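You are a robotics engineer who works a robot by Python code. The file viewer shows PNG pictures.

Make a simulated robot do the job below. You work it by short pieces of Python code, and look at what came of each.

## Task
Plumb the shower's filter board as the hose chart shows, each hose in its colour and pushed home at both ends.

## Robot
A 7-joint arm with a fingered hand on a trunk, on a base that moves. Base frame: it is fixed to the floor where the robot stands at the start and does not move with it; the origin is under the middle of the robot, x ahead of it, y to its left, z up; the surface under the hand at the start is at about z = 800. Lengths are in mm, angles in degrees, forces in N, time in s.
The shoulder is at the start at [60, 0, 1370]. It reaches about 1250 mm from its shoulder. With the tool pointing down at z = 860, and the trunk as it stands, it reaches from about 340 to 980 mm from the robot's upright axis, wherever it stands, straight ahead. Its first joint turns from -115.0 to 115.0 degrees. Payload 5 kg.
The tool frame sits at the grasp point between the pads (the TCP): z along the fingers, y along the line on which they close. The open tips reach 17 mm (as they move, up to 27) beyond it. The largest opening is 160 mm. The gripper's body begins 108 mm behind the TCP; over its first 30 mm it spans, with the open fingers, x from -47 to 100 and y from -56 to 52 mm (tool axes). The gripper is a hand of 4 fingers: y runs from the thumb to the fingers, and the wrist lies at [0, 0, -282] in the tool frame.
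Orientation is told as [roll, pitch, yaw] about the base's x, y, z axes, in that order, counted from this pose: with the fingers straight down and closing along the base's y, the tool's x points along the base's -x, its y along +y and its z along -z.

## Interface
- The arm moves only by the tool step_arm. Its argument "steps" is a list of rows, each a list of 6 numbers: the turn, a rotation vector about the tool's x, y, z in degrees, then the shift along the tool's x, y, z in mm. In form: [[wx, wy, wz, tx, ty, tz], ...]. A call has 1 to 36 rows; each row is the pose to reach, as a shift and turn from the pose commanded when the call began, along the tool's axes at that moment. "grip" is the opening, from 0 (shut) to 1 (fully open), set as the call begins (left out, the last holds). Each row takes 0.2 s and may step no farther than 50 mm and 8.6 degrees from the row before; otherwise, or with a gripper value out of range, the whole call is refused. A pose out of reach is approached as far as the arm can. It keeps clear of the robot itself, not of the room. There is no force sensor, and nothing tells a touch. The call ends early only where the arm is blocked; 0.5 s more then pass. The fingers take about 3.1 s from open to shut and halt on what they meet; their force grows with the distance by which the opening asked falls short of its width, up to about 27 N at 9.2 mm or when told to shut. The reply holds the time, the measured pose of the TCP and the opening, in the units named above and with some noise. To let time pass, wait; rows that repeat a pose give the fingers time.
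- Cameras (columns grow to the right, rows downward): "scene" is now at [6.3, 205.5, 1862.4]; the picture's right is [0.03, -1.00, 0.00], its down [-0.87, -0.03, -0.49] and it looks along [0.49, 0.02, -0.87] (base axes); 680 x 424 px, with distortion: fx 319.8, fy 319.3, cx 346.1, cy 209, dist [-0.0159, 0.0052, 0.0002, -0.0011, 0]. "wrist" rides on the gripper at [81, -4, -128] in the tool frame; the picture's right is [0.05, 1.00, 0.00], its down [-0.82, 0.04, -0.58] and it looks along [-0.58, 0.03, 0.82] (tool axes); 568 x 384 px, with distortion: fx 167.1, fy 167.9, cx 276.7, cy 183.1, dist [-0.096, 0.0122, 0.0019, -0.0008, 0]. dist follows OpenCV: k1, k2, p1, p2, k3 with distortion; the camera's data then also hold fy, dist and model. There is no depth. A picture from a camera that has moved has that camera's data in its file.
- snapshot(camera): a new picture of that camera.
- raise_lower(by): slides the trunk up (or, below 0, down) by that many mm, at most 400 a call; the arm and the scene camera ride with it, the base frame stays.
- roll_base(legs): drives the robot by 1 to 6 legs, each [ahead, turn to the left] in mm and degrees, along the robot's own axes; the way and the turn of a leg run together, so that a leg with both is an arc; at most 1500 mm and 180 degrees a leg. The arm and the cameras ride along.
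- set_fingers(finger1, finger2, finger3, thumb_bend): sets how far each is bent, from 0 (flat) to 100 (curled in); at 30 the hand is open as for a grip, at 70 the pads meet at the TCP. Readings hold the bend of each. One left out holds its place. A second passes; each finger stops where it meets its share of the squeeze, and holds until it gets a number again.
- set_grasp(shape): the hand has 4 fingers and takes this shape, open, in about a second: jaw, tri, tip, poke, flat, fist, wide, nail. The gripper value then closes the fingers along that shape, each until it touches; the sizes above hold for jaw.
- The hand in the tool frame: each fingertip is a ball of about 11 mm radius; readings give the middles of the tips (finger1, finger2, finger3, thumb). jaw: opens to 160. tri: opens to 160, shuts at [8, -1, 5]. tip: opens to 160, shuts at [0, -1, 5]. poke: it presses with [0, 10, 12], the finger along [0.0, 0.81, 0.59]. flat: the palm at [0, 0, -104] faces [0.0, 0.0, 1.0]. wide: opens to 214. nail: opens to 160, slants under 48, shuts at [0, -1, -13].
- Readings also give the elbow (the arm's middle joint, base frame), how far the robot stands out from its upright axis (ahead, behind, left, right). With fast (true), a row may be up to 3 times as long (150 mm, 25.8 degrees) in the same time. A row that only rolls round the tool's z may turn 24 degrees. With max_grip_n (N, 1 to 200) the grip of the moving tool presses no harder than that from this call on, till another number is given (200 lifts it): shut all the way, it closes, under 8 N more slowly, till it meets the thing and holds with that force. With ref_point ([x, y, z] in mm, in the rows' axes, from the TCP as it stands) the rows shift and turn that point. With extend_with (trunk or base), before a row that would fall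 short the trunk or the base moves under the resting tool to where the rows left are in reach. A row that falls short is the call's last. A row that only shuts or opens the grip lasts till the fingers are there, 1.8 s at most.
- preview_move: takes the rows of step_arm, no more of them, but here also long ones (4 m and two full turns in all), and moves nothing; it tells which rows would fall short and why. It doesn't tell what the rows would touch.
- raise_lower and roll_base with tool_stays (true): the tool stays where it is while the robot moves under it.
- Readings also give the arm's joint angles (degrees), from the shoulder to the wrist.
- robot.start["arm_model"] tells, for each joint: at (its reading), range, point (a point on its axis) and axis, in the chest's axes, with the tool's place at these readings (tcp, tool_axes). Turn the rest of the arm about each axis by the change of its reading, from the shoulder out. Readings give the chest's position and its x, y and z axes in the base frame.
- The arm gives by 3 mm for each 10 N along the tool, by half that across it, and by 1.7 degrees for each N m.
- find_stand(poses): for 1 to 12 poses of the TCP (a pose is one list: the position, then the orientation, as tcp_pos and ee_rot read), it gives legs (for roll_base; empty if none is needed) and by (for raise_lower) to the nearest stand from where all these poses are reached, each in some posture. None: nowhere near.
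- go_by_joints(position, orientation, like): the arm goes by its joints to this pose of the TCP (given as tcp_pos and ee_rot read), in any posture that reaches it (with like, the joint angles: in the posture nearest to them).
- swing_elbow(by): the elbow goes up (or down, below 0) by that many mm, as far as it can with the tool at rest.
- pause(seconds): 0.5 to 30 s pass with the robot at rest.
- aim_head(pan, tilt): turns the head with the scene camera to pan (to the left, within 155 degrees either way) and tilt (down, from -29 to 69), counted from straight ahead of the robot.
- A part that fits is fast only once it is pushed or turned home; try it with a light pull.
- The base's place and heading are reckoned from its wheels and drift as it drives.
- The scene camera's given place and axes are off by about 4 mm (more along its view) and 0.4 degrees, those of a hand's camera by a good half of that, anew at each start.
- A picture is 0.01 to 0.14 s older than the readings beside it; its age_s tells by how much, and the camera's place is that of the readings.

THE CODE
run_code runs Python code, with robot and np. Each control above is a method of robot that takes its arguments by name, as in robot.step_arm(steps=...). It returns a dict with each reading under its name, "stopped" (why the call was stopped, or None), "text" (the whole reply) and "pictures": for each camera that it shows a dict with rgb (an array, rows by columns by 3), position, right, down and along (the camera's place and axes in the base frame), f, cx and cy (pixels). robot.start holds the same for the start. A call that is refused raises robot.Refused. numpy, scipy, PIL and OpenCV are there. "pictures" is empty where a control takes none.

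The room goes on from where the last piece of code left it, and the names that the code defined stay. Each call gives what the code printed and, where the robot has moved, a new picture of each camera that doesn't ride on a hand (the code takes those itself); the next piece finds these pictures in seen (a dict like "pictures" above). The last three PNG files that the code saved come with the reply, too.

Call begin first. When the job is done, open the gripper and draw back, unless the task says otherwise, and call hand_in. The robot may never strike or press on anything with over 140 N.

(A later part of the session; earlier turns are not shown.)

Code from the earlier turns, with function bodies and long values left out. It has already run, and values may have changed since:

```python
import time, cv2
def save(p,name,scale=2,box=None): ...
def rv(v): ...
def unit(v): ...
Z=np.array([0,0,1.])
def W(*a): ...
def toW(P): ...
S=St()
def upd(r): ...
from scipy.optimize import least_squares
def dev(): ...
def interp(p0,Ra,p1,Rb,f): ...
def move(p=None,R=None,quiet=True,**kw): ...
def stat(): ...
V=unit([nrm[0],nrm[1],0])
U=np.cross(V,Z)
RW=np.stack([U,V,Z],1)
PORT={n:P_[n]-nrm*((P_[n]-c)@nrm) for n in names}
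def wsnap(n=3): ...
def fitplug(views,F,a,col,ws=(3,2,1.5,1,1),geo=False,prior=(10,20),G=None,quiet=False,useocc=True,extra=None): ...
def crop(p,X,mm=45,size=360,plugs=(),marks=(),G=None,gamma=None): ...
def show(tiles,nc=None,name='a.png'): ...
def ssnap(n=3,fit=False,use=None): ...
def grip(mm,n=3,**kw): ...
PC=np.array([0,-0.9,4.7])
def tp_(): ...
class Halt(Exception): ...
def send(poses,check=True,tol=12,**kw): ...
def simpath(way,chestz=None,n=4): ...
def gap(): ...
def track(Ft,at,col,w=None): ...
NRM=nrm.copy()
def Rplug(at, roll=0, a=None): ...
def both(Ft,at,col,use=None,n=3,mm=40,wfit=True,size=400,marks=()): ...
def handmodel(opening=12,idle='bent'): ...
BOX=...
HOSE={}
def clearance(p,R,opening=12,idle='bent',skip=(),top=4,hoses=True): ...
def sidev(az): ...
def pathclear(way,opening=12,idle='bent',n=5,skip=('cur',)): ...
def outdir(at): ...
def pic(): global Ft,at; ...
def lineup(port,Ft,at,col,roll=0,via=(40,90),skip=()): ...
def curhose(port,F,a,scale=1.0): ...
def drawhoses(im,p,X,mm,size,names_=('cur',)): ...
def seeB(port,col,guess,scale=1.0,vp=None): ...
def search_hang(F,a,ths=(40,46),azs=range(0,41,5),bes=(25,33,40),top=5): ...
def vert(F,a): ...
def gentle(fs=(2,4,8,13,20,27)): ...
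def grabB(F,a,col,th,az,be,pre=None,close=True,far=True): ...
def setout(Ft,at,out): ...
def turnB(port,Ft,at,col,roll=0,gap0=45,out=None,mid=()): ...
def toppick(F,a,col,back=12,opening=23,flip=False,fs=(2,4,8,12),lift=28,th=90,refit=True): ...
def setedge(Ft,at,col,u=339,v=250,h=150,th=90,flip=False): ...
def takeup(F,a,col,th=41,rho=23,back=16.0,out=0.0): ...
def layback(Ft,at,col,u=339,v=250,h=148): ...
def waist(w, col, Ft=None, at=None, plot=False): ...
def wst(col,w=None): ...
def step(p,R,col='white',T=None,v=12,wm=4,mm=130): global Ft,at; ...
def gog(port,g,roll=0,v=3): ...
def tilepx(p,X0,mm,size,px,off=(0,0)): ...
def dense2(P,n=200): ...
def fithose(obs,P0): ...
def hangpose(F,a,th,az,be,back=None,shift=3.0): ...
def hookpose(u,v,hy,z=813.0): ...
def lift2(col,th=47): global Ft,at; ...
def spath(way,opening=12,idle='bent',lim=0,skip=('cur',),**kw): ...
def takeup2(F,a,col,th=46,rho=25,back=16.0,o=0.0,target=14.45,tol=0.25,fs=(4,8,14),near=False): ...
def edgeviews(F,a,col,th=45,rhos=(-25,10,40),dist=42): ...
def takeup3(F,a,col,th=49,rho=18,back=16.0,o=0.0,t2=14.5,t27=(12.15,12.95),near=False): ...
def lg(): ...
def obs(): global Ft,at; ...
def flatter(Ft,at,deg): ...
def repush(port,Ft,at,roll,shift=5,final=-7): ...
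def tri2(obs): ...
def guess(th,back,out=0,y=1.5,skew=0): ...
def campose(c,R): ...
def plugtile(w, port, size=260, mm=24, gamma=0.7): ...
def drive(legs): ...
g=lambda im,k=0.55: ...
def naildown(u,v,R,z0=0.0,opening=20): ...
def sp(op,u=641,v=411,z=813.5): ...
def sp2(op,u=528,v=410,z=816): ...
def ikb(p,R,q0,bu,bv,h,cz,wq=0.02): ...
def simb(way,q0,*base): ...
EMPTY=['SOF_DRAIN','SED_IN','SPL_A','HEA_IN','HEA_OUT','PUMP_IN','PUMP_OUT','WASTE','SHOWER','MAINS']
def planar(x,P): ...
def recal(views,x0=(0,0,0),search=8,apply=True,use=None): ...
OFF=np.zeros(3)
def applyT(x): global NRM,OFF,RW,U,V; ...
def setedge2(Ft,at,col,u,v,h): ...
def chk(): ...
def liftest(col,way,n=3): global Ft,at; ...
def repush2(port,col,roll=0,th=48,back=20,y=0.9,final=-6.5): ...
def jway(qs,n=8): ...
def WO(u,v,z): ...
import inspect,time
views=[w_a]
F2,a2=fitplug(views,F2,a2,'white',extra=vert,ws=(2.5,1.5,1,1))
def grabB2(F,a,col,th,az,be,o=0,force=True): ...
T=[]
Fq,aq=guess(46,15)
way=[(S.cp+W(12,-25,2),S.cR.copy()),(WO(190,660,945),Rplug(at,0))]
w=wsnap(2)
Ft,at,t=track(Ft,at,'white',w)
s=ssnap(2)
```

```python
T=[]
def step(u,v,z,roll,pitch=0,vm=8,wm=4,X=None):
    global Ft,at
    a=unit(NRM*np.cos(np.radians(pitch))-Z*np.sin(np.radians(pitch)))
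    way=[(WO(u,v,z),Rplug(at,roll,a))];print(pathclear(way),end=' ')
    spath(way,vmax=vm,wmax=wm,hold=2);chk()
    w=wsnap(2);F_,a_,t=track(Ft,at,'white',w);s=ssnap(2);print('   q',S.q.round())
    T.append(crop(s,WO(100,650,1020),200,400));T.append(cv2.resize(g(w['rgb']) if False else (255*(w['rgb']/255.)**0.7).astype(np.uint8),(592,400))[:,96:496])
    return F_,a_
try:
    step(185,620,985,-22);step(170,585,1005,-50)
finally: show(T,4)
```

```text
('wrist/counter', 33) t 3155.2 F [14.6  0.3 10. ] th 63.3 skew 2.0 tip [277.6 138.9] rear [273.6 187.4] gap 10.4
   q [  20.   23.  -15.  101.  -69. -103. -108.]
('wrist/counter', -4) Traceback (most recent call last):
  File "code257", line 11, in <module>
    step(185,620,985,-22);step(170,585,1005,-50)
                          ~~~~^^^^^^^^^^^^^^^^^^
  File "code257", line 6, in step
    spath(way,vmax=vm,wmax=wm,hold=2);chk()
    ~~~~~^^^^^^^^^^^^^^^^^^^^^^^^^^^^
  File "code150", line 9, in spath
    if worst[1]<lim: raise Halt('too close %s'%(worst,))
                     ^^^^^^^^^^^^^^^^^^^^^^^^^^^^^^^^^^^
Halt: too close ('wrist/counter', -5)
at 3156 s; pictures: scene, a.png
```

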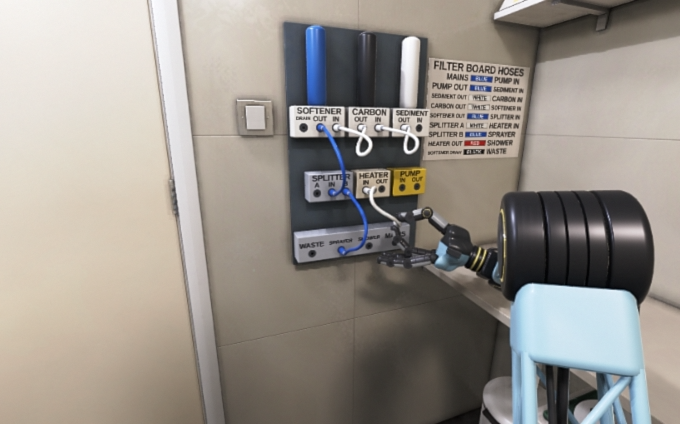

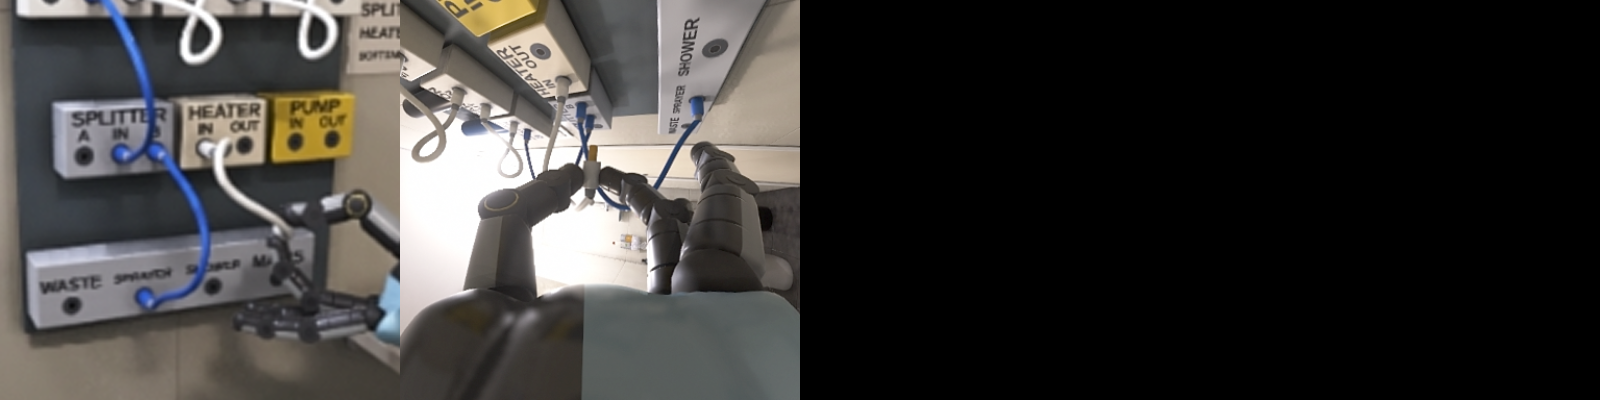

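```python
w=wsnap(5);s=ssnap(5,True,EMPTY);T=[]
for th in (48,56,64,72):
    Fq,aq=guess(th,15,-0.5,1.2,2)
    Fi,ai=fitplug([w],S.cp+S.cR@Fq,S.cR@aq,'white',ws=(2,1.5,1,1),prior=(2,1.0),quiet=False)
    T.append(crop(w,S.cp+S.cR@PC,36,380,[(Fi,ai)],gamma=0.7))
T2=[crop(w,S.cp+S.cR@PC,36,380,gamma=0.7),crop(s,S.cp+S.cR@PC,50,380,gamma=0.7),crop(s,S.cp+S.cR@PC,50,380,[(S.cp+S.cR@Ft,S.cR@at)],gamma=0.7)]
show(T+T2,4)
```

```text
fitcam 8 rms 0.094 [-0.07  0.06 -0.61  0.01 -0.03  0.06]
plug F [188.91 645.25 984.95] a [0.119, 0.992, -0.043] [(54, 0.16)] sd [0.85 0.64 0.41 2.21 1.02]
plug F [189.81 644.92 984.56] a [0.089, 0.996, -0.025] [(50, 0.18)] sd [0.72 0.52 0.34 1.17 0.58]
plug F [187.66 645.68 985.45] a [0.2, 0.977, -0.076] [(53, 0.15)] sd [0.5  0.33 0.24 0.89 0.53]
plug F [190.63 644.51 984.25] a [0.362, 0.923, -0.129] [(54, 0.21)] sd [0.54 0.37 0.26 1.9  0.82]
at 3159 s; pictures: a.png
```

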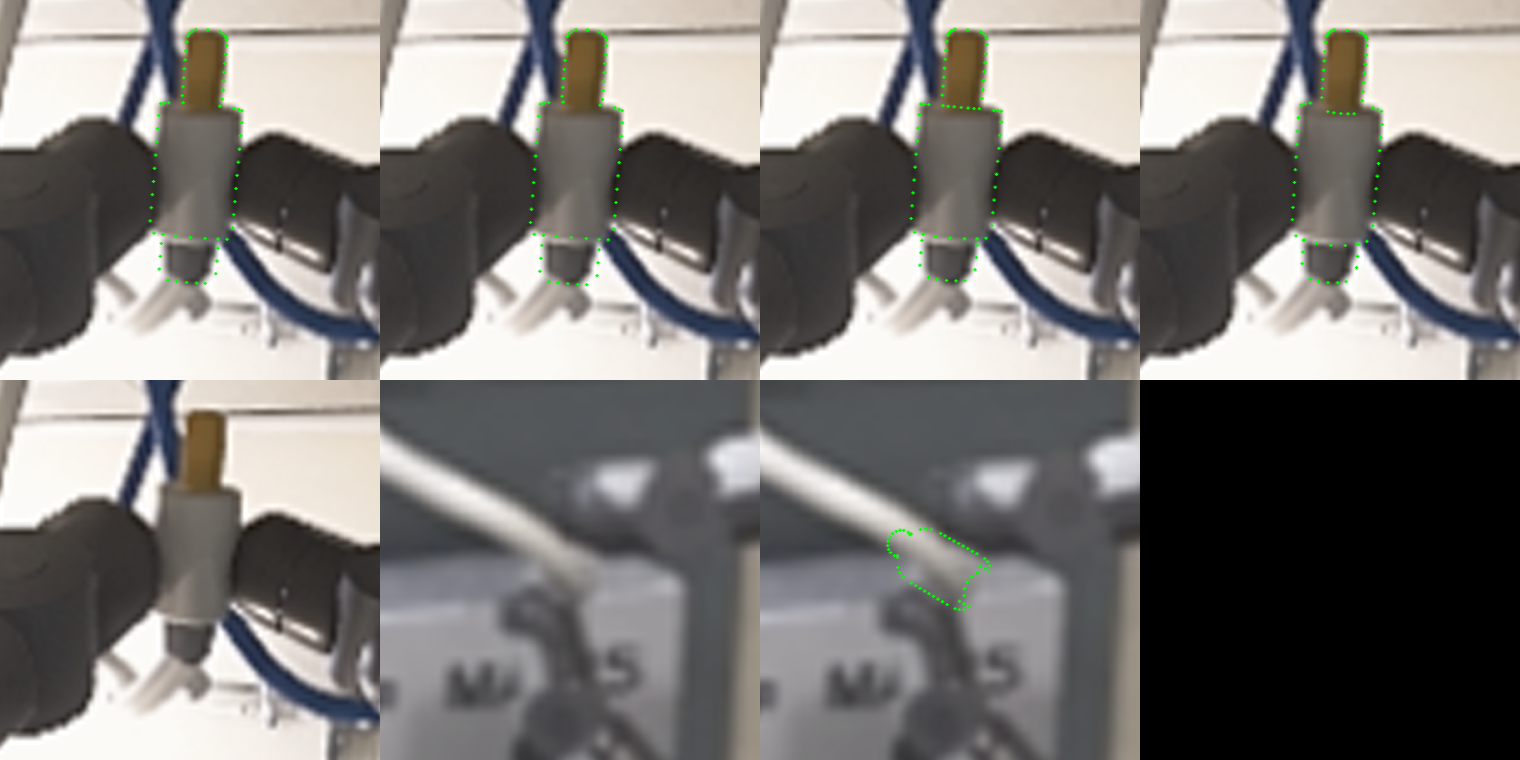

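```python
Ft,at=guess(61,15.3,-1,1.3,2)
for n in ('blue1','blue2'):
    P=toW(HOSE[n][0])-OFF;print(n,P[:-14:4].round().tolist())
X=WO(100,680,1030)
show([drawhoses(crop(s,X,200,500),s,X,200,500,('blue1','blue2')),drawhoses(crop(w,X,200,500,gamma=0.7),w,X,200,500,('blue1','blue2'))])
def plugclear(p,R,names_=('blue1','blue2')):
    q=np.array([p+R@(Ft+at*k) for k in(12,6,0,-8,-16,-24,-31)]);r=np.array([3.5,3.5,8,8,8,8,5])
    return min((np.linalg.norm(q[:,None]-HOSE[n][0][None],axis=2)-HOSE[n][1][None]-r[:,None]).min() for n in names_)
def PR(u,v,z,roll,pitch=0,yaw=0):
    Rr=rv(Z*yaw)@rv(-U*pitch)@Rplug(at,roll);return WO(u,v,z),Rr
for pose in [(170,615,990,-50,20),(140,605,1005,-85,20),(110,600,1030,-115,20),(75,605,1045,-135,15),(35,625,1048,-150,10),(0,665,1048,-162,0)]:
    p,R=PR(*pose);print(pose,clearance(p,R,skip=('cur',),top=3),round(plugclear(p,R)),toW(R@at).round(2))
```

```text
blue1 [[20.0, 723.0, 1220.0], [21.0, 699.0, 1214.0], [22.0, 676.0, 1206.0], [24.0, 654.0, 1197.0], [25.0, 633.0, 1185.0], [28.0, 614.0, 1169.0], [31.0, 601.0, 1149.0], [35.0, 597.0, 1125.0], [39.0, 604.0, 1102.0], [42.0, 620.0, 1085.0], [45.0, 642.0, 1073.0], [46.0, 665.0, 1065.0], [48.0, 688.0, 1058.0]]
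blue2 [[89.0, 723.0, 1050.0], [89.0, 700.0, 1044.0], [88.0, 677.0, 1036.0], [87.0, 655.0, 1027.0], [87.0, 634.0, 1014.0], [86.0, 615.0, 999.0], [84.0, 602.0, 979.0], [82.0, 597.0, 955.0], [80.0, 605.0, 932.0], [79.0, 621.0, 914.0], [78.0, 643.0, 903.0], [77.0, 665.0, 894.0], [76.0, 688.0, 887.0]]
(170, 615, 990, -50, 20) [('f3/blue2', 2), ('wrist/counter', 8), ('f1/blue2', 10)] 71 [-0.    0.94 -0.34]
(140, 605, 1005, -85, 20) [('f1/blue2', -5), ('f2/blue2', 3), ('f3/blue2', 34)] 42 [-0.    0.94 -0.34]
(110, 600, 1030, -115, 20) [('f3/blue1', -3), ('f1/blue1', 19), ('f2/blue2', 21)] 19 [-0.    0.94 -0.34]
(75, 605, 1045, -135, 15) [('f3/blue1', 1), ('f2/blue1', 7), ('th/blue2', 11)] 16 [-0.    0.97 -0.26]
(35, 625, 1048, -150, 10) [('f2/blue1', 3), ('f3/blue1', 18), ('th/blue2', 24)] 14 [-0.    0.99 -0.17]
(0, 665, 1048, -162, 0) [('f2/blue1', 31), ('th/blue1', 31), ('f3/blue1', 39)] 34 [-0.  1.  0.]
at 3159 s; pictures: a.png
```

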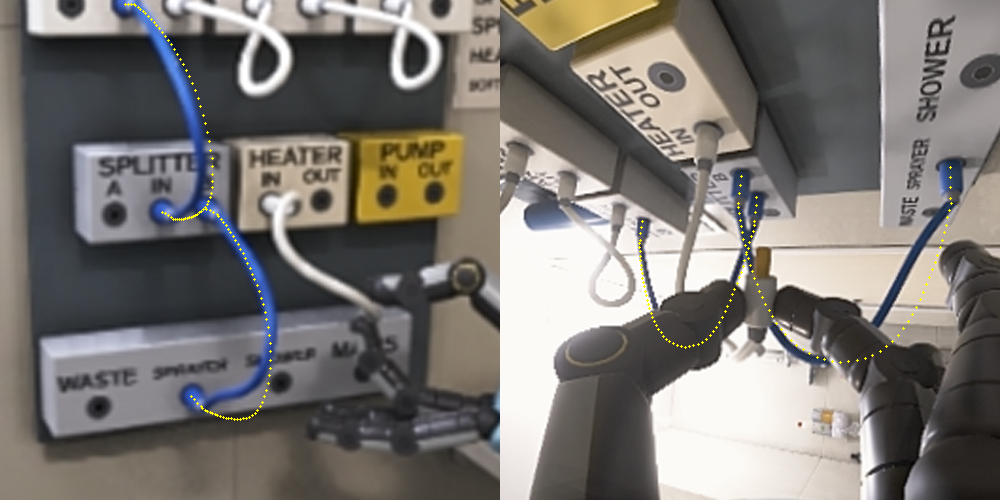

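```python
from scipy.optimize import minimize
def fastclear(p,R,M,hn=('blue1','blue2','white1','white2'),boxes=('row1','row2','row3','board','wall','counter','switch')):
    Q=M[:,:3]@R.T+p;Qw=Q@RW
    HP=np.concatenate([HOSE[n][0] for n in hn]);HR=np.concatenate([HOSE[n][1] for n in hn])
    dh=(cdist(Q,HP)-HR[None]).min(1)-M[:,3]
    db=np.full(len(Q),1e3)
    for n in boxes:
        lo,hi=np.array(BOX[n][0]),np.array(BOX[n][1]);e=np.maximum(lo-Qw,Qw-hi)
        db=np.minimum(db,np.linalg.norm(np.clip(e,0,None),axis=1)+np.minimum(e.max(1),0)-M[:,3])
    return dh,db
from scipy.spatial.distance import cdist
def heldmodel(Ft,at,idle='bent'):
    M,Lb=handmodel(12,idle)
    return np.r_[M,[np.r_[Ft+at*k,r] for k,r in zip((12,6,0,-8,-16,-24,-31),(3.5,3.5,8,8,8,8,5))]]
Mh=heldmodel(Ft,at)
x_start=np.array([185,620,985,-22,9.5*0,0.]);x_end=np.array([0,665,1048,-160,0,0.])
X0=np.array([(175,605,1005,-50,15,0),(150,590,1020,-85,15,0),(115,585,1030,-110,15,0),(70,590,1030,-130,10,0),(25,615,1035,-150,10,0)],float)
def res(x):
    X=np.r_[[x_start],x.reshape(-1,6),[x_end]];r=[]
    for i in range(len(X)-1):
        for f in (0.25,0.5,0.75,1):
            y=X[i]+(X[i+1]-X[i])*f;p,R=PR(*y);dh,db=fastclear(p,R,Mh)
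            r+=[np.clip(13-dh,0,None)*1.0,np.clip(22-db,0,None)*1.0]
            ball=p+R@(Ft-31*at);leg=WO(149,625,1040);dl=leg-ball;dl-=(dl@V)*V
            o=R@outdir(at)
            r.append([0.06*max(620-y[1],0),0.05*max(45-np.linalg.norm(dl),0),0.05*max(np.linalg.norm(dl)-70,0)*(y[0]>60),2*(1-unit(dl)@unit(o-(o@V)*V)),0.03*(y[4]-10),0.03*y[5]])
    r.append((0.05*np.diff(X,2,axis=0)).ravel());r.append((0.02*np.diff(X,axis=0)).ravel())
    return np.concatenate([np.ravel(k) for k in r])
t0=time.time();sol=least_squares(res,X0.ravel(),diff_step=None,x_scale=10,max_nfev=40);print(time.time()-t0,sol.cost)
XP=np.r_[sol.x.reshape(-1,6),[x_end]]
for y in XP:
    p,R=PR(*y);print(y.round(),clearance(p,R,skip=('cur',),top=3),round(plugclear(p,R)))
simpath([PR(*y) for y in XP])
```

```text
24.38875675201416 95.52728930197578
[ 200.  619. 1021.  -15.   -8.  -34.] [('f3/blue2', 69), ('wrist/counter', 78), ('f1/row3', 80)] 97
[ 130.  576. 1029.  -97.   23.   29.] [('f2/blue2', 46), ('th/blue2', 55), ('f1/blue2', 57)] 32
[  73.  593. 1035. -130.   25.   18.] [('f3/blue1', 13), ('th/blue2', 16), ('f2/blue1', 29)] 19
[  42.  609. 1039. -144.   24.    1.] [('f2/blue1', 14), ('th/blue2', 21), ('f3/blue1', 28)] 31
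[  20.  633. 1040. -153.   13.   -3.] [('f2/blue1', 17), ('th/blue1', 32), ('f3/blue1', 36)] 25
[   0.  665. 1048. -160.    0.    0.] [('th/blue1', 31), ('f2/blue1', 32), ('f3/blue1', 41)] 34
[ 203.  626. 1021.] [  18.   12.  -15.  111.  -61.  -84. -129.] 0.0 elb [  56.   84. 1146.] wr [330. 391. 934.]
[ 133.  583. 1029.] [  9.   9. -13. 127. -35. -95. -49.] 0.0 elb [  27.   69. 1153.] wr [209. 374. 856.]
[  75.  600. 1035.] [-18.  -5.  -9. 131.  22. -63. -72.] 0.0 elb [  -9.  -38. 1167.] wr [-17. 358. 926.]
[  45.  617. 1039.] [-32.   4.  -8. 117.  63. -76. -94.] 0.0 elb [ -40.   29. 1161.] wr [-156.  433.  966.]
[  23.  640. 1040.] [-34.  11.  -8. 107.  71. -85. -86.] 0.0 elb [ -73.   88. 1146.] wr [-205.  493.  964.]
[   3.  673. 1048.] [-34.  17.  -7. 100.  72. -87. -73.] 0.0 elb [ -93.  126. 1132.] wr [-231.  536.  968.]
at 3159 s; pictures: none, as the robot has not moved
```

```python
XP=[(180,608,1008,-40,10,0),(160,590,1020,-70,18,8),(130,578,1029,-97,23,18),(100,584,1032,-115,24,18),(73,593,1035,-130,25,15),(42,609,1039,-144,24,1),(20,633,1040,-153,13,-3),(0,665,1048,-160,0,0)]
p0,Ra=S.cp,S.cR
for y in XP:
    p,R=PR(*y);c=np.array([[x.min() for x in fastclear(*interp(p0,Ra,p,R,f),Mh)] for f in np.linspace(0,1,9)[1:]]).min(0);print(y,c.round());p0,Ra=p,R
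def step(y):
    spath([PR(*y)],vmax=8,wmax=4,hold=2);chk()
    w=wsnap(2);F_,a_,t=track(Ft,at,'white',w);s=ssnap(2);print('   q',S.q.round())
    T.append(crop(s,WO(100,650,1020),180,330));T2.append(crop(w,S.cp+S.cR@PC,75,330,gamma=0.7))
    if abs(S.q[0])>30: raise Halt('q1')
T=[];T2=[]
try:
    for y in XP[:3]: step(y)
finally: show(T+T2,len(T))
```

```text
(180, 608, 1008, -40, 10, 0) [14. 10.]
(160, 590, 1020, -70, 18, 8) [-11.   2.]
(130, 578, 1029, -97, 23, 18) [-1. 58.]
(100, 584, 1032, -115, 24, 18) [ 13. 140.]
(73, 593, 1035, -130, 25, 15) [ 12. 121.]
(42, 609, 1039, -144, 24, 1) [12. 78.]
(20, 633, 1040, -153, 13, -3) [13. 61.]
(0, 665, 1048, -160, 0, 0) [18. 57.]
t 3163.7 F [15.   0.2  7.8] th 51.0 skew 1.3 tip [277.2 139.9] rear [274. 189.] gap 10.4
   q [  22.   23.  -10.  104.  -61. -108.  -93.]
t 3167.3 F [14.   0.4  9.9] th 49.3 skew 2.7 tip [277.6 140.3] rear [273.4 188.4] gap 10.4
   q [  21.   16.   -4.  119.  -43. -102.  -75.]
t 3169.8 F [14.1  0.   8.3] th 86.7 skew 1.9 tip [277.3 140.7] rear [273.4 184.1] gap 10.4
   q [ 18.   6.   1. 130. -26. -89. -60.]
at 3170 s; pictures: scene, a.png
```

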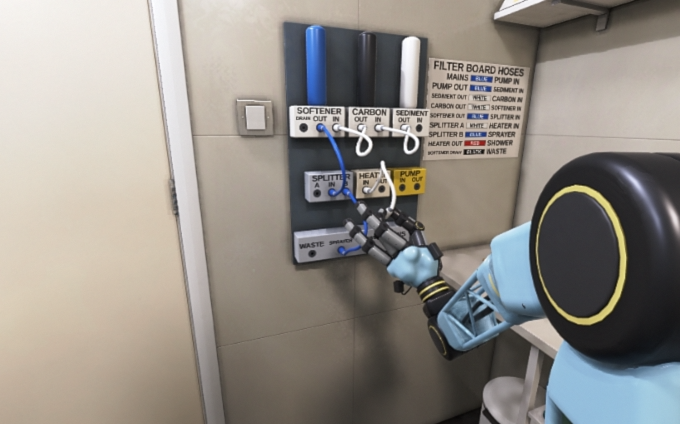

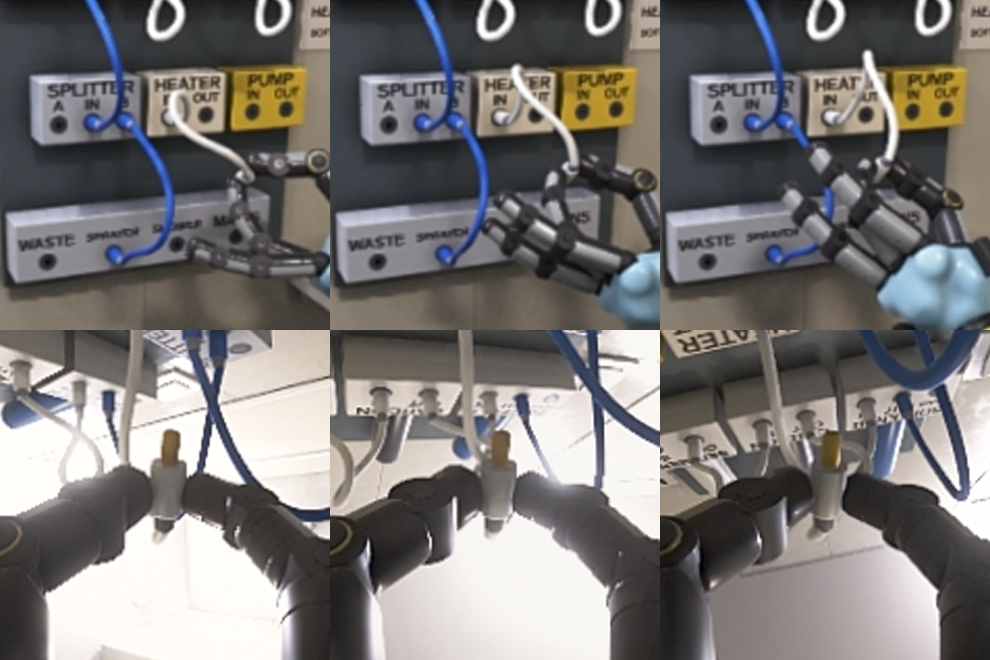

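```python
w=wsnap(5);s=ssnap(5);T=[]
for th in (70,80,90,100):
    Fq,aq=guess(th,15,-0.5,1.2,2)
    Fi,ai=fitplug([w],S.cp+S.cR@Fq,S.cR@aq,'white',ws=(2,1.5,1,1),prior=(1,0.5),quiet=False)
    at_=S.cR.T@ai;print(np.degrees(np.arctan2(at_[0],at_[2])).round(1),(S.cR.T@(Fi-S.cp)).round(1))
    T.append(crop(w,S.cp+S.cR@PC,36,380,[(Fi,ai)],gamma=0.7))
T2=[crop(w,S.cp+S.cR@PC,36,380,gamma=0.7),crop(s,S.cp+S.cR@PC,50,380,gamma=0.7),crop(s,S.cp+S.cR@PC,150,380,gamma=0.7),cv2.resize(w['rgb'],(562,380))[:,90:470]]
show(T+T2,4);print(tp_())
```

```text
plug F [ 128.63  600.52 1024.42] a [-0.296, 0.797, -0.527] [(51, 0.31)] sd [0.16 0.44 0.89 0.62 0.51]
70.2 [13.1 -0.   9.4]
plug F [ 128.58  599.99 1022.63] a [-0.271, 0.692, -0.669] [(49, 0.25)] sd [0.16 0.42 1.02 0.44 0.71]
80.4 [14.2 -0.   7.9]
plug F [ 128.7   598.06 1019.23] a [-0.247, 0.572, -0.782] [(53, 0.22)] sd [0.14 0.36 0.74 0.46 0.48]
89.9 [15.8 -0.   4.3]
plug F [ 129.21  594.67 1013.42] a [-0.222, 0.443, -0.869] [(45, 0.36)] sd [0.28 0.93 1.81 0.59 1.97]
99.0 [18.2 -0.3 -2. ]
[29.7, 94.5, 4.5] [0.5, 13.7, 4.6] [-30.2, 93.9, 4.0] [-0.9, -17.6, 3.3] open 12.7 bend [27.0, 69.0, 27.0, 67.0]
at 3170 s; pictures: a.png
```

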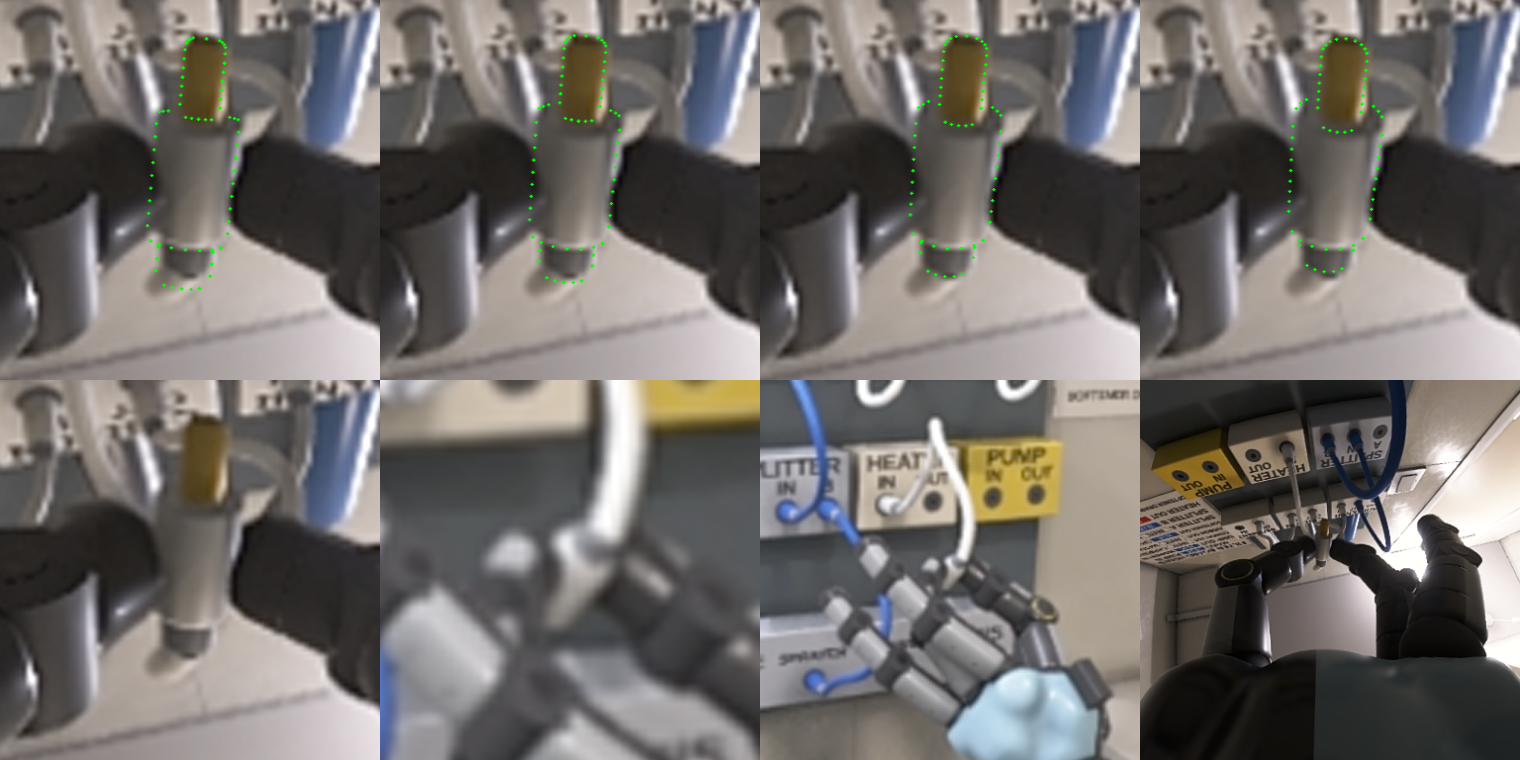

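```python
AT0=guess(61,15,0,0,2)[1]
def PR(u,v,z,roll,pitch=0,yaw=0):
    return WO(u,v,z),rv(Z*yaw)@rv(-U*pitch)@Rplug(AT0,roll)
Ft,at=guess(85,15,-0.5,0.9,2);Mh=heldmodel(Ft,at)
def dense(way,M,**kw):
    p0,Ra=S.cp,S.cR;o=[]
    for p,R in way:
        o.append(np.array([[x.min() for x in fastclear(*interp(p0,Ra,p,R,f),M,**kw)] for f in np.linspace(0,1,9)[1:]]).min(0));p0,Ra=p,R
    return np.array(o).round()
c=dense([PR(*y) for y in XP[3:]],Mh);print(c)
assert c.min()>5
T=[];T2=[]
try:
    for y in XP[3:5]: step(y)
finally: show(T+T2,len(T));save(wsnap(2),'b.png',1.6)
```

```text
[[ 13. 148.]
 [ 11. 121.]
 [ 12.  78.]
 [ 13.  61.]
 [ 18.  59.]]
t 3172.1 F [15.1 -0.   5.9] th 89.4 skew 1.7 tip [277.3 140.9] rear [273.4 183.9] gap 10.4
   q [ 11.  -1.   8. 134.  -2. -74. -62.]
t 3174.2 F [14.5 -0.3  6.6] th 89.0 skew 2.1 tip [277.1 141.3] rear [273.  184.1] gap 10.4
   q [  5.  -4.  14. 131.  26. -64. -73.]
at 3174 s; pictures: scene, a.png, b.png
```

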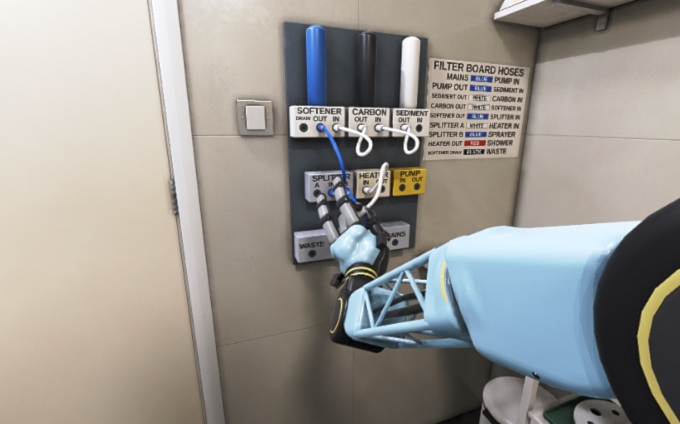

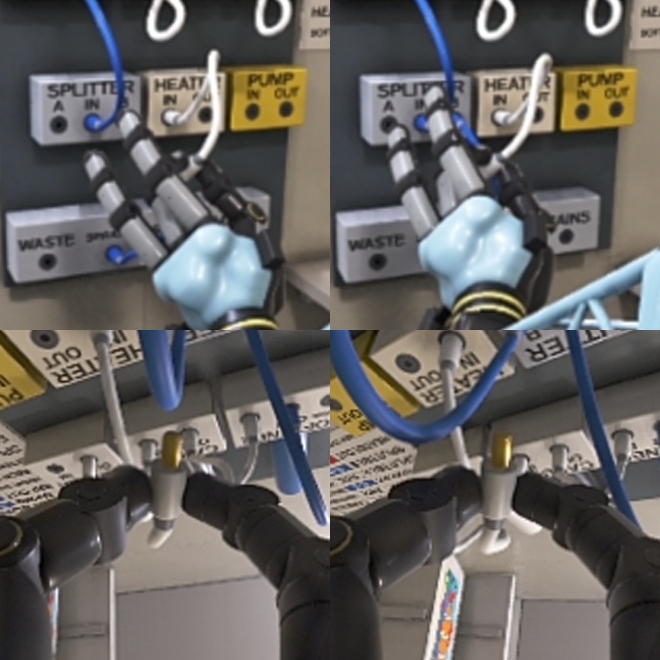

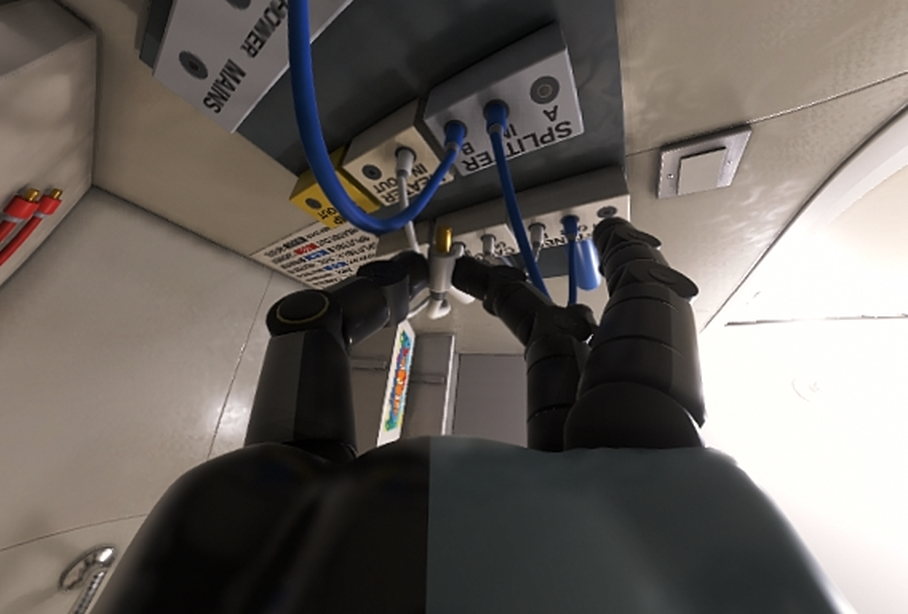

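```python
Ft,at=guess(88,15,-0.5,0.7,2);Mh=heldmodel(Ft,at)
c=dense([PR(*y) for y in XP[5:]],Mh);print(c)
assert c.min()>5
T=[];T2=[]
try:
    for y in XP[5:]: step(y)
finally: show(T+T2,len(T));save(wsnap(2),'b.png',1.6)
```

```text
[[12. 78.]
 [13. 61.]
 [18. 59.]]
t 3176.3 F [16.1 -0.   2.7] th 94.7 skew 1.6 tip [277.4 141.8] rear [273.5 183.2] gap 10.4
   q [ -3.   4.  22. 117.  62. -77. -95.]
t 3179.6 F [15.3 -0.   4.2] th 94.5 skew 1.3 tip [277.2 142. ] rear [273.7 183.1] gap 10.4
   q [ -6.  12.  24. 107.  67. -91. -88.]
t 3183.2 F [15.6  0.1  3.4] th 95.6 skew 2.8 tip [277.9 142.2] rear [273.1 182.9] gap 10.4
   q [ -8.  18.  25. 100.  66. -95. -76.]
at 3183 s; pictures: scene, a.png, b.png
```

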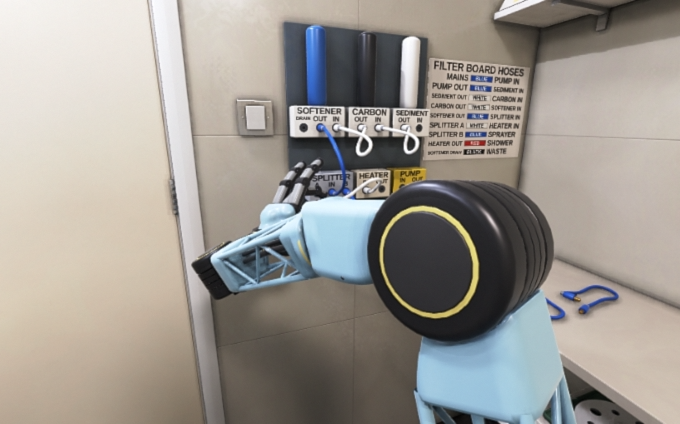

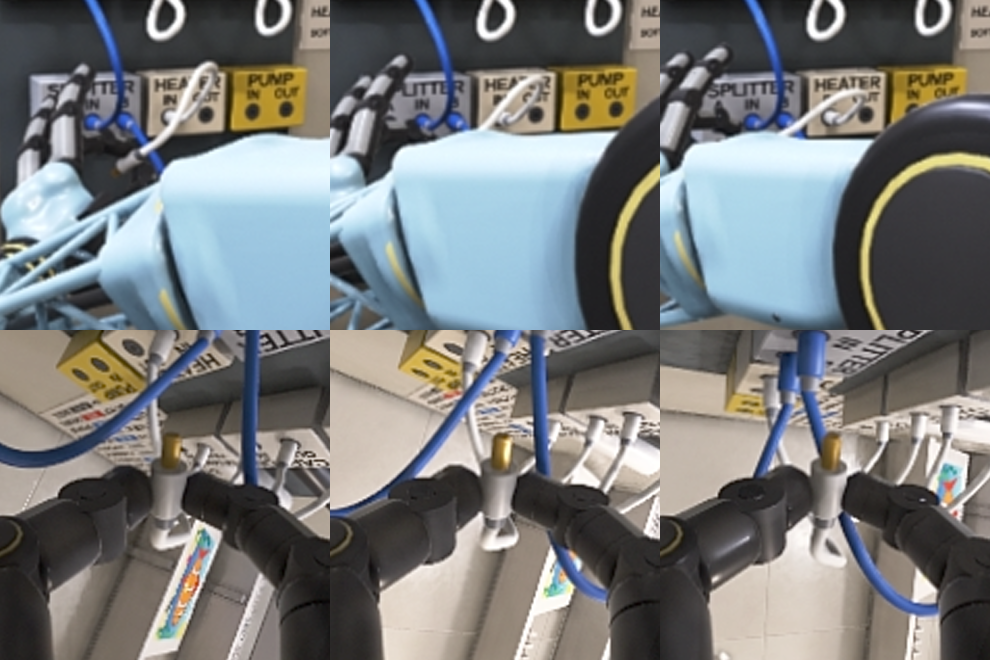

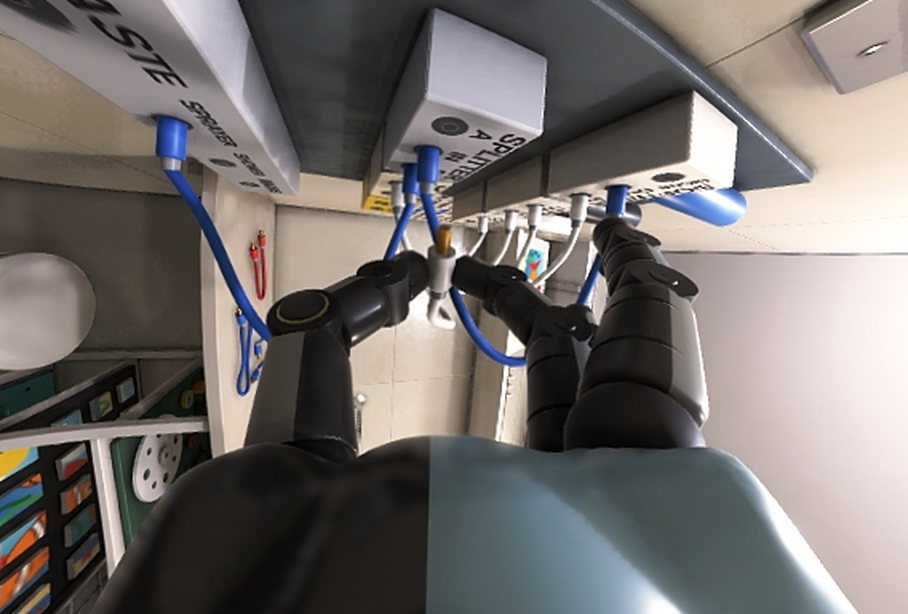

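```python
r=upd(robot.swing_elbow(by=-30));stat();chk()
Ft,at=guess(95,15,-0.5,0.8,2)
A72=guess(72,15,0,0,2)[1]
for roll in (-155,-165,-175):
    R=Rplug(A72,roll)
    for du in (11.5,-8): print(roll,du,clearance(PORT['SPL_A']-NRM*25+du*(R@outdir(A72))-R@PC,R,skip=('cur',),top=4))
Ft,at,t=both(Ft,at,'white',use=EMPTY,size=400);show(t+[crop(S.s,S.cp,150,400)])
```

```text
t 3185.4 cmdW [   2.64  672.59 1048.  ] dev [0.9  1.02 0.9 ] [-0.03  0.17 -0.16] q [  17.   26.   59.  100.   54. -106.  -83.] elbW [  46.  195. 1103.] chest 665.2 open 12.7
-155 11.5 [('th/blue1', 6), ('th/row2', 12), ('f2/row2', 12), ('f2/blue1', 23)]
-155 -8 [('th/row2', 12), ('f2/row2', 12), ('cam/wall', 24), ('th/blue1', 25)]
-165 11.5 [('th/blue1', 9), ('th/row2', 12), ('f2/row2', 12), ('f2/blue1', 20)]
-165 -8 [('th/row2', 12), ('f2/row2', 12), ('cam/wall', 24), ('th/blue1', 28)]
-175 11.5 [('th/blue1', 12), ('th/row2', 12), ('f2/row2', 12), ('f2/blue1', 16)]
-175 -8 [('th/row2', 12), ('f2/row2', 12), ('cam/wall', 24), ('f1/row2', 28)]
t 3185.4 ports 5 2 xw [ 1.68 -0.75  0.99  0.01 -0.24  0.22] F [15.5  1.3  5.1] th 96.4 skew 2.7 back 15.5 out 2.1 open 12.7
at 3186 s; pictures: scene, a.png
```

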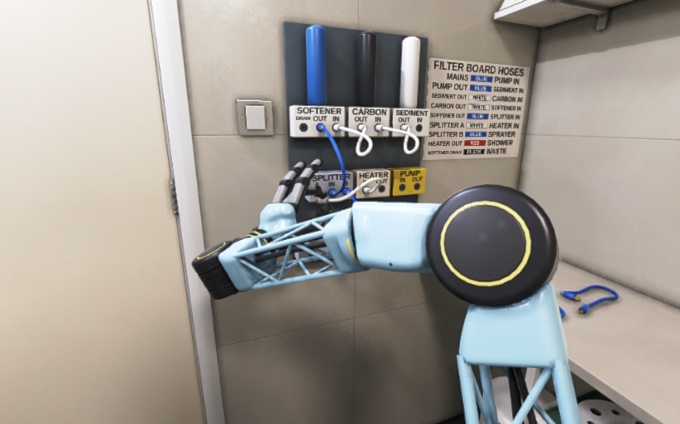

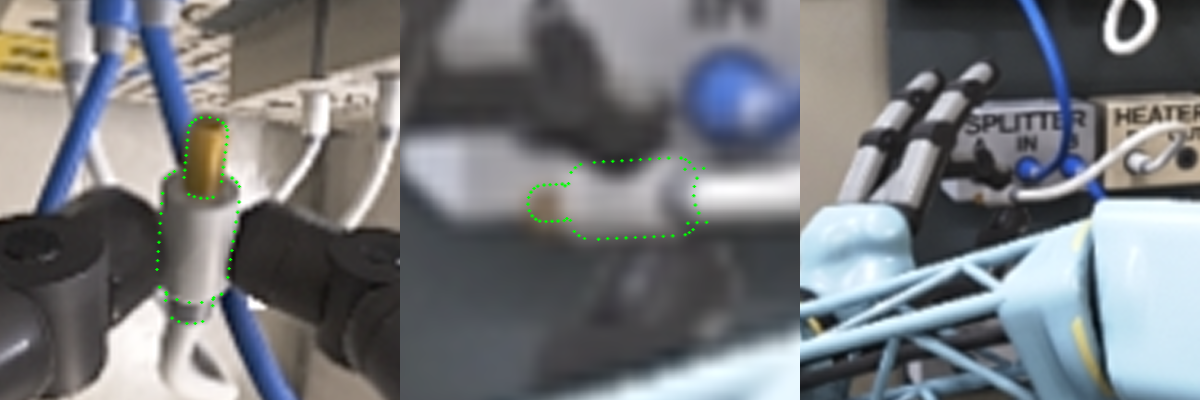

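```python
Ft,at=guess(96,15.3,0.3,1.2,2.3)
Rq=Rplug(A72,-165)
def tipto(port,Ft,at,R,gap,du=0,dz=0):
    return PORT[port]-gap*NRM+du*U+dz*Z-R@(Ft+14.3*at),R
way=[tipto('SPL_A',Ft,at,Rq,30,-6),tipto('SPL_A',Ft,at,Rq,8)];print(dense(way,heldmodel(Ft,at)))
spath(way,vmax=7,wmax=3,hold=3);chk()
Ft1,at1,t=both(Ft,at,'white',use=EMPTY,size=500,marks=[PORT['SPL_A']],n=5);show(t+[crop(S.s,S.cp,150,500)]);stat()
```

```text
[[19. 29.]
 [11.  7.]]
t 3188.5 ports 4 0 xw None F [15.  -0.   4.9] th 94.9 skew 2.1 back 15.0 out 1.5 open 12.7
t 3188.5 cmdW [  18.13  726.03 1052.15] dev [ 1.74 -1.    0.55] [ 0.1   0.21 -0.23] q [  -2.   31.   36.   81.   62. -106.  -83.] elbW [ -14.  248. 1077.] chest 666.2 open 12.7
at 3189 s; pictures: scene, a.png
```

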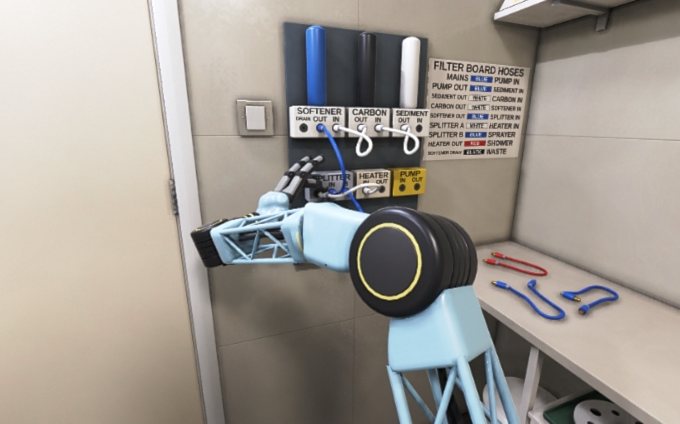

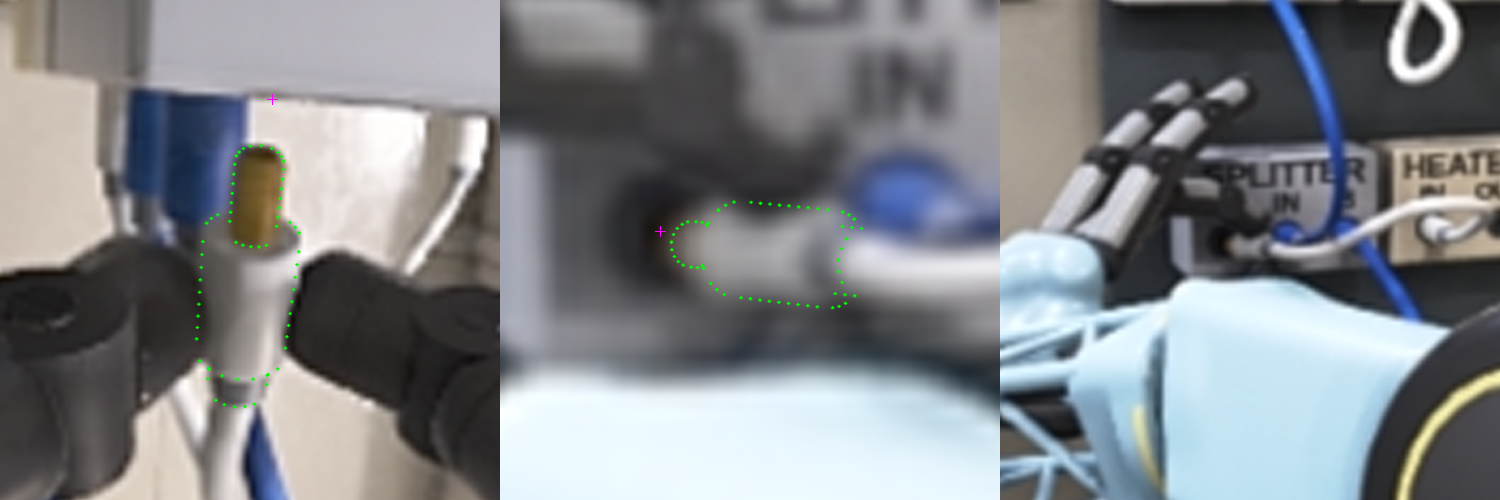

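```python
w=S.w;s=S.s
pl=[(PORT[n]+NRM*0.5,NRM) for n in ('SPL_IN','SPL_B','SPRAYER','SOF_OUT')]
T=[crop(w,PORT['SPL_IN']-NRM*12,35,400,pl[:2],gamma=0.7),crop(w,PORT['SPRAYER']-NRM*12,35,400,pl[2:3],gamma=0.7),crop(w,PORT['SOF_OUT']-NRM*12,35,400,pl[3:],gamma=0.7),crop(s,PORT['SPL_A']+U*20-NRM*12,45,400,pl[:1],[PORT['SPL_A']],gamma=0.8)]
show(T);save(w,'b.png',2)
```

```text
at 3189 s; pictures: a.png, b.png
```

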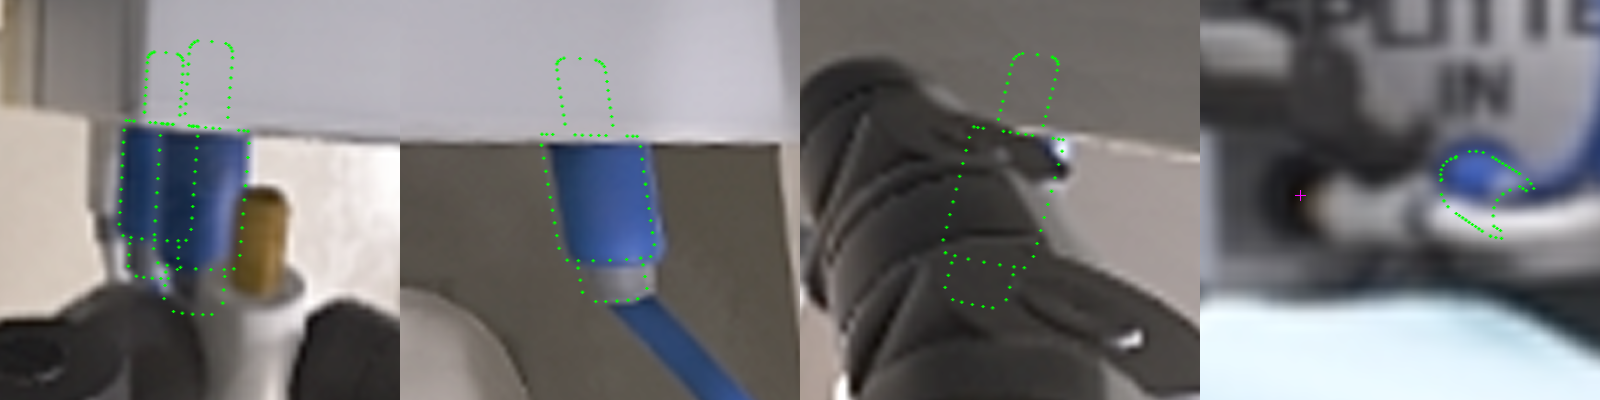

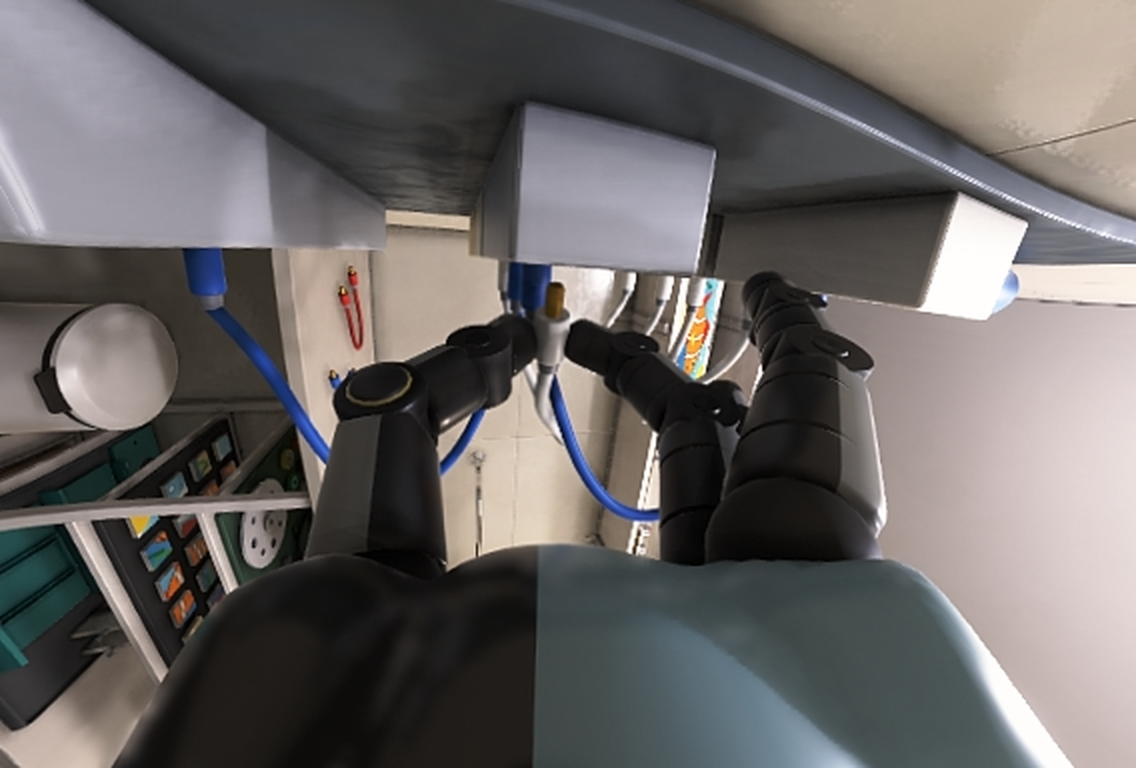

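```python
Ft,at=setout(Ft1,at1,0.5),at1
od=Rq@outdir(A72);print(toW(od))
T=[]
def peek(lbl=''):
    global Ft,at
    w=wsnap(3);Ft,at,t=track(Ft,at,'white',w);Ft=setout(Ft,at,0.5);print('   ',lbl,'dev',toW(dev()[0]),S.open)
    s=ssnap(2);T.append(np.vstack([crop(w,S.cp+S.cR@PC+NRM*8,36,300,[(S.cp+S.cR@Ft,S.cR@at)],[PORT['SPL_A']],gamma=0.7),crop(s,S.cp+S.cR@PC,45,300,gamma=0.8)]));chk()
try:
    p,R=tipto('SPL_A',Ft,at,Rq,2.5,0.7,0.5);move(p,R,vmax=3,hold=3);peek('gap2.5')
    p=p+NRM*3.5;move(p,R,vmax=2,hold=3);peek('in1')
    p=p+NRM*1.0-od*6;move(p,R,vmax=1.5,hold=3);peek('left6')
finally: show(T)
```

```text
[ 0.97 -0.    0.26]
t 3190.0 F [16.6 -0.1  0.3] th 99.5 skew 2.2 tip [277.6 143. ] rear [273.2 182.4] gap 10.4
    gap2.5 dev [1.   1.65 0.21] 12.7
t 3191.1 F [16.4 -0.2  1.6] th 97.3 skew 2.6 tip [277.4 142.4] rear [272.8 182.6] gap 10.4
    in1 dev [0.95 2.16 0.3 ] 12.7
t 3193.2 F [16.1 -0.4  2.3] th 94.9 skew 1.6 tip [277.  141.9] rear [273.2 183.3] gap 10.4
    left6 dev [ 3.44 -0.87  0.25] 12.6
at 3193 s; pictures: scene, a.png
```

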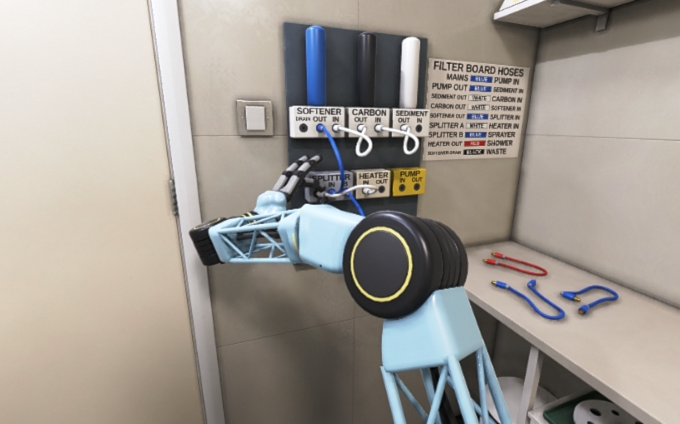

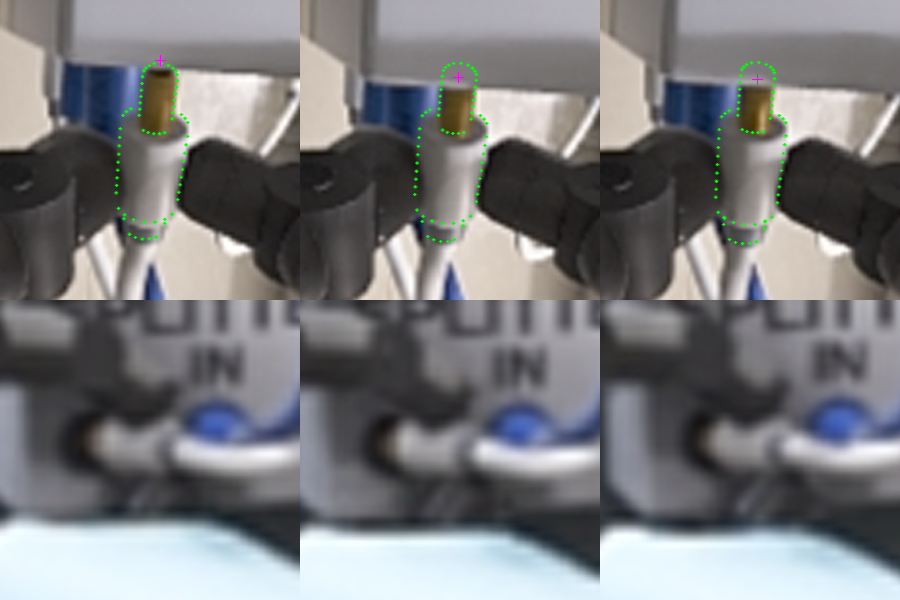

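```python
def avgdev(n=6):
    o=[]
    for i in range(n): send([(S.cp,S.cR)]);o.append(dev()[0])
    return toW(np.mean(o,0)).round(1)
T=[]
try:
    print(avgdev());peek('wait')
    grip(0,5,max_grip_n=14);print(avgdev());peek('14N')
    p=p-od*4;move(p,R,vmax=1.5,hold=3);print(avgdev());peek('left10')
finally: show(T)
```

```text
[ 3.4 -0.9  0.2]
t 3195.0 F [16.  -0.3  2.8] th 93.9 skew 1.6 tip [277.  141.7] rear [273.2 183.5] gap 10.4
    wait dev [ 3.44 -0.87  0.25] 12.6
[3.  0.4 1.2]
t 3198.1 F [16.1 -0.8  3.6] th 92.4 skew 2.2 tip [276.6 141.1] rear [272.4 183.4] gap 12.0
    14N dev [3.   0.36 1.15] 12.0
[ 2.5 -0.4  0.4]
t 3201.6 F [16.5 -0.6  4. ] th 86.2 skew 3.4 tip [277.2 139.9] rear [271.9 184.8] gap 13.5
    left10 dev [ 2.45 -0.36  0.38] 12.0
at 3202 s; pictures: scene, a.png
```

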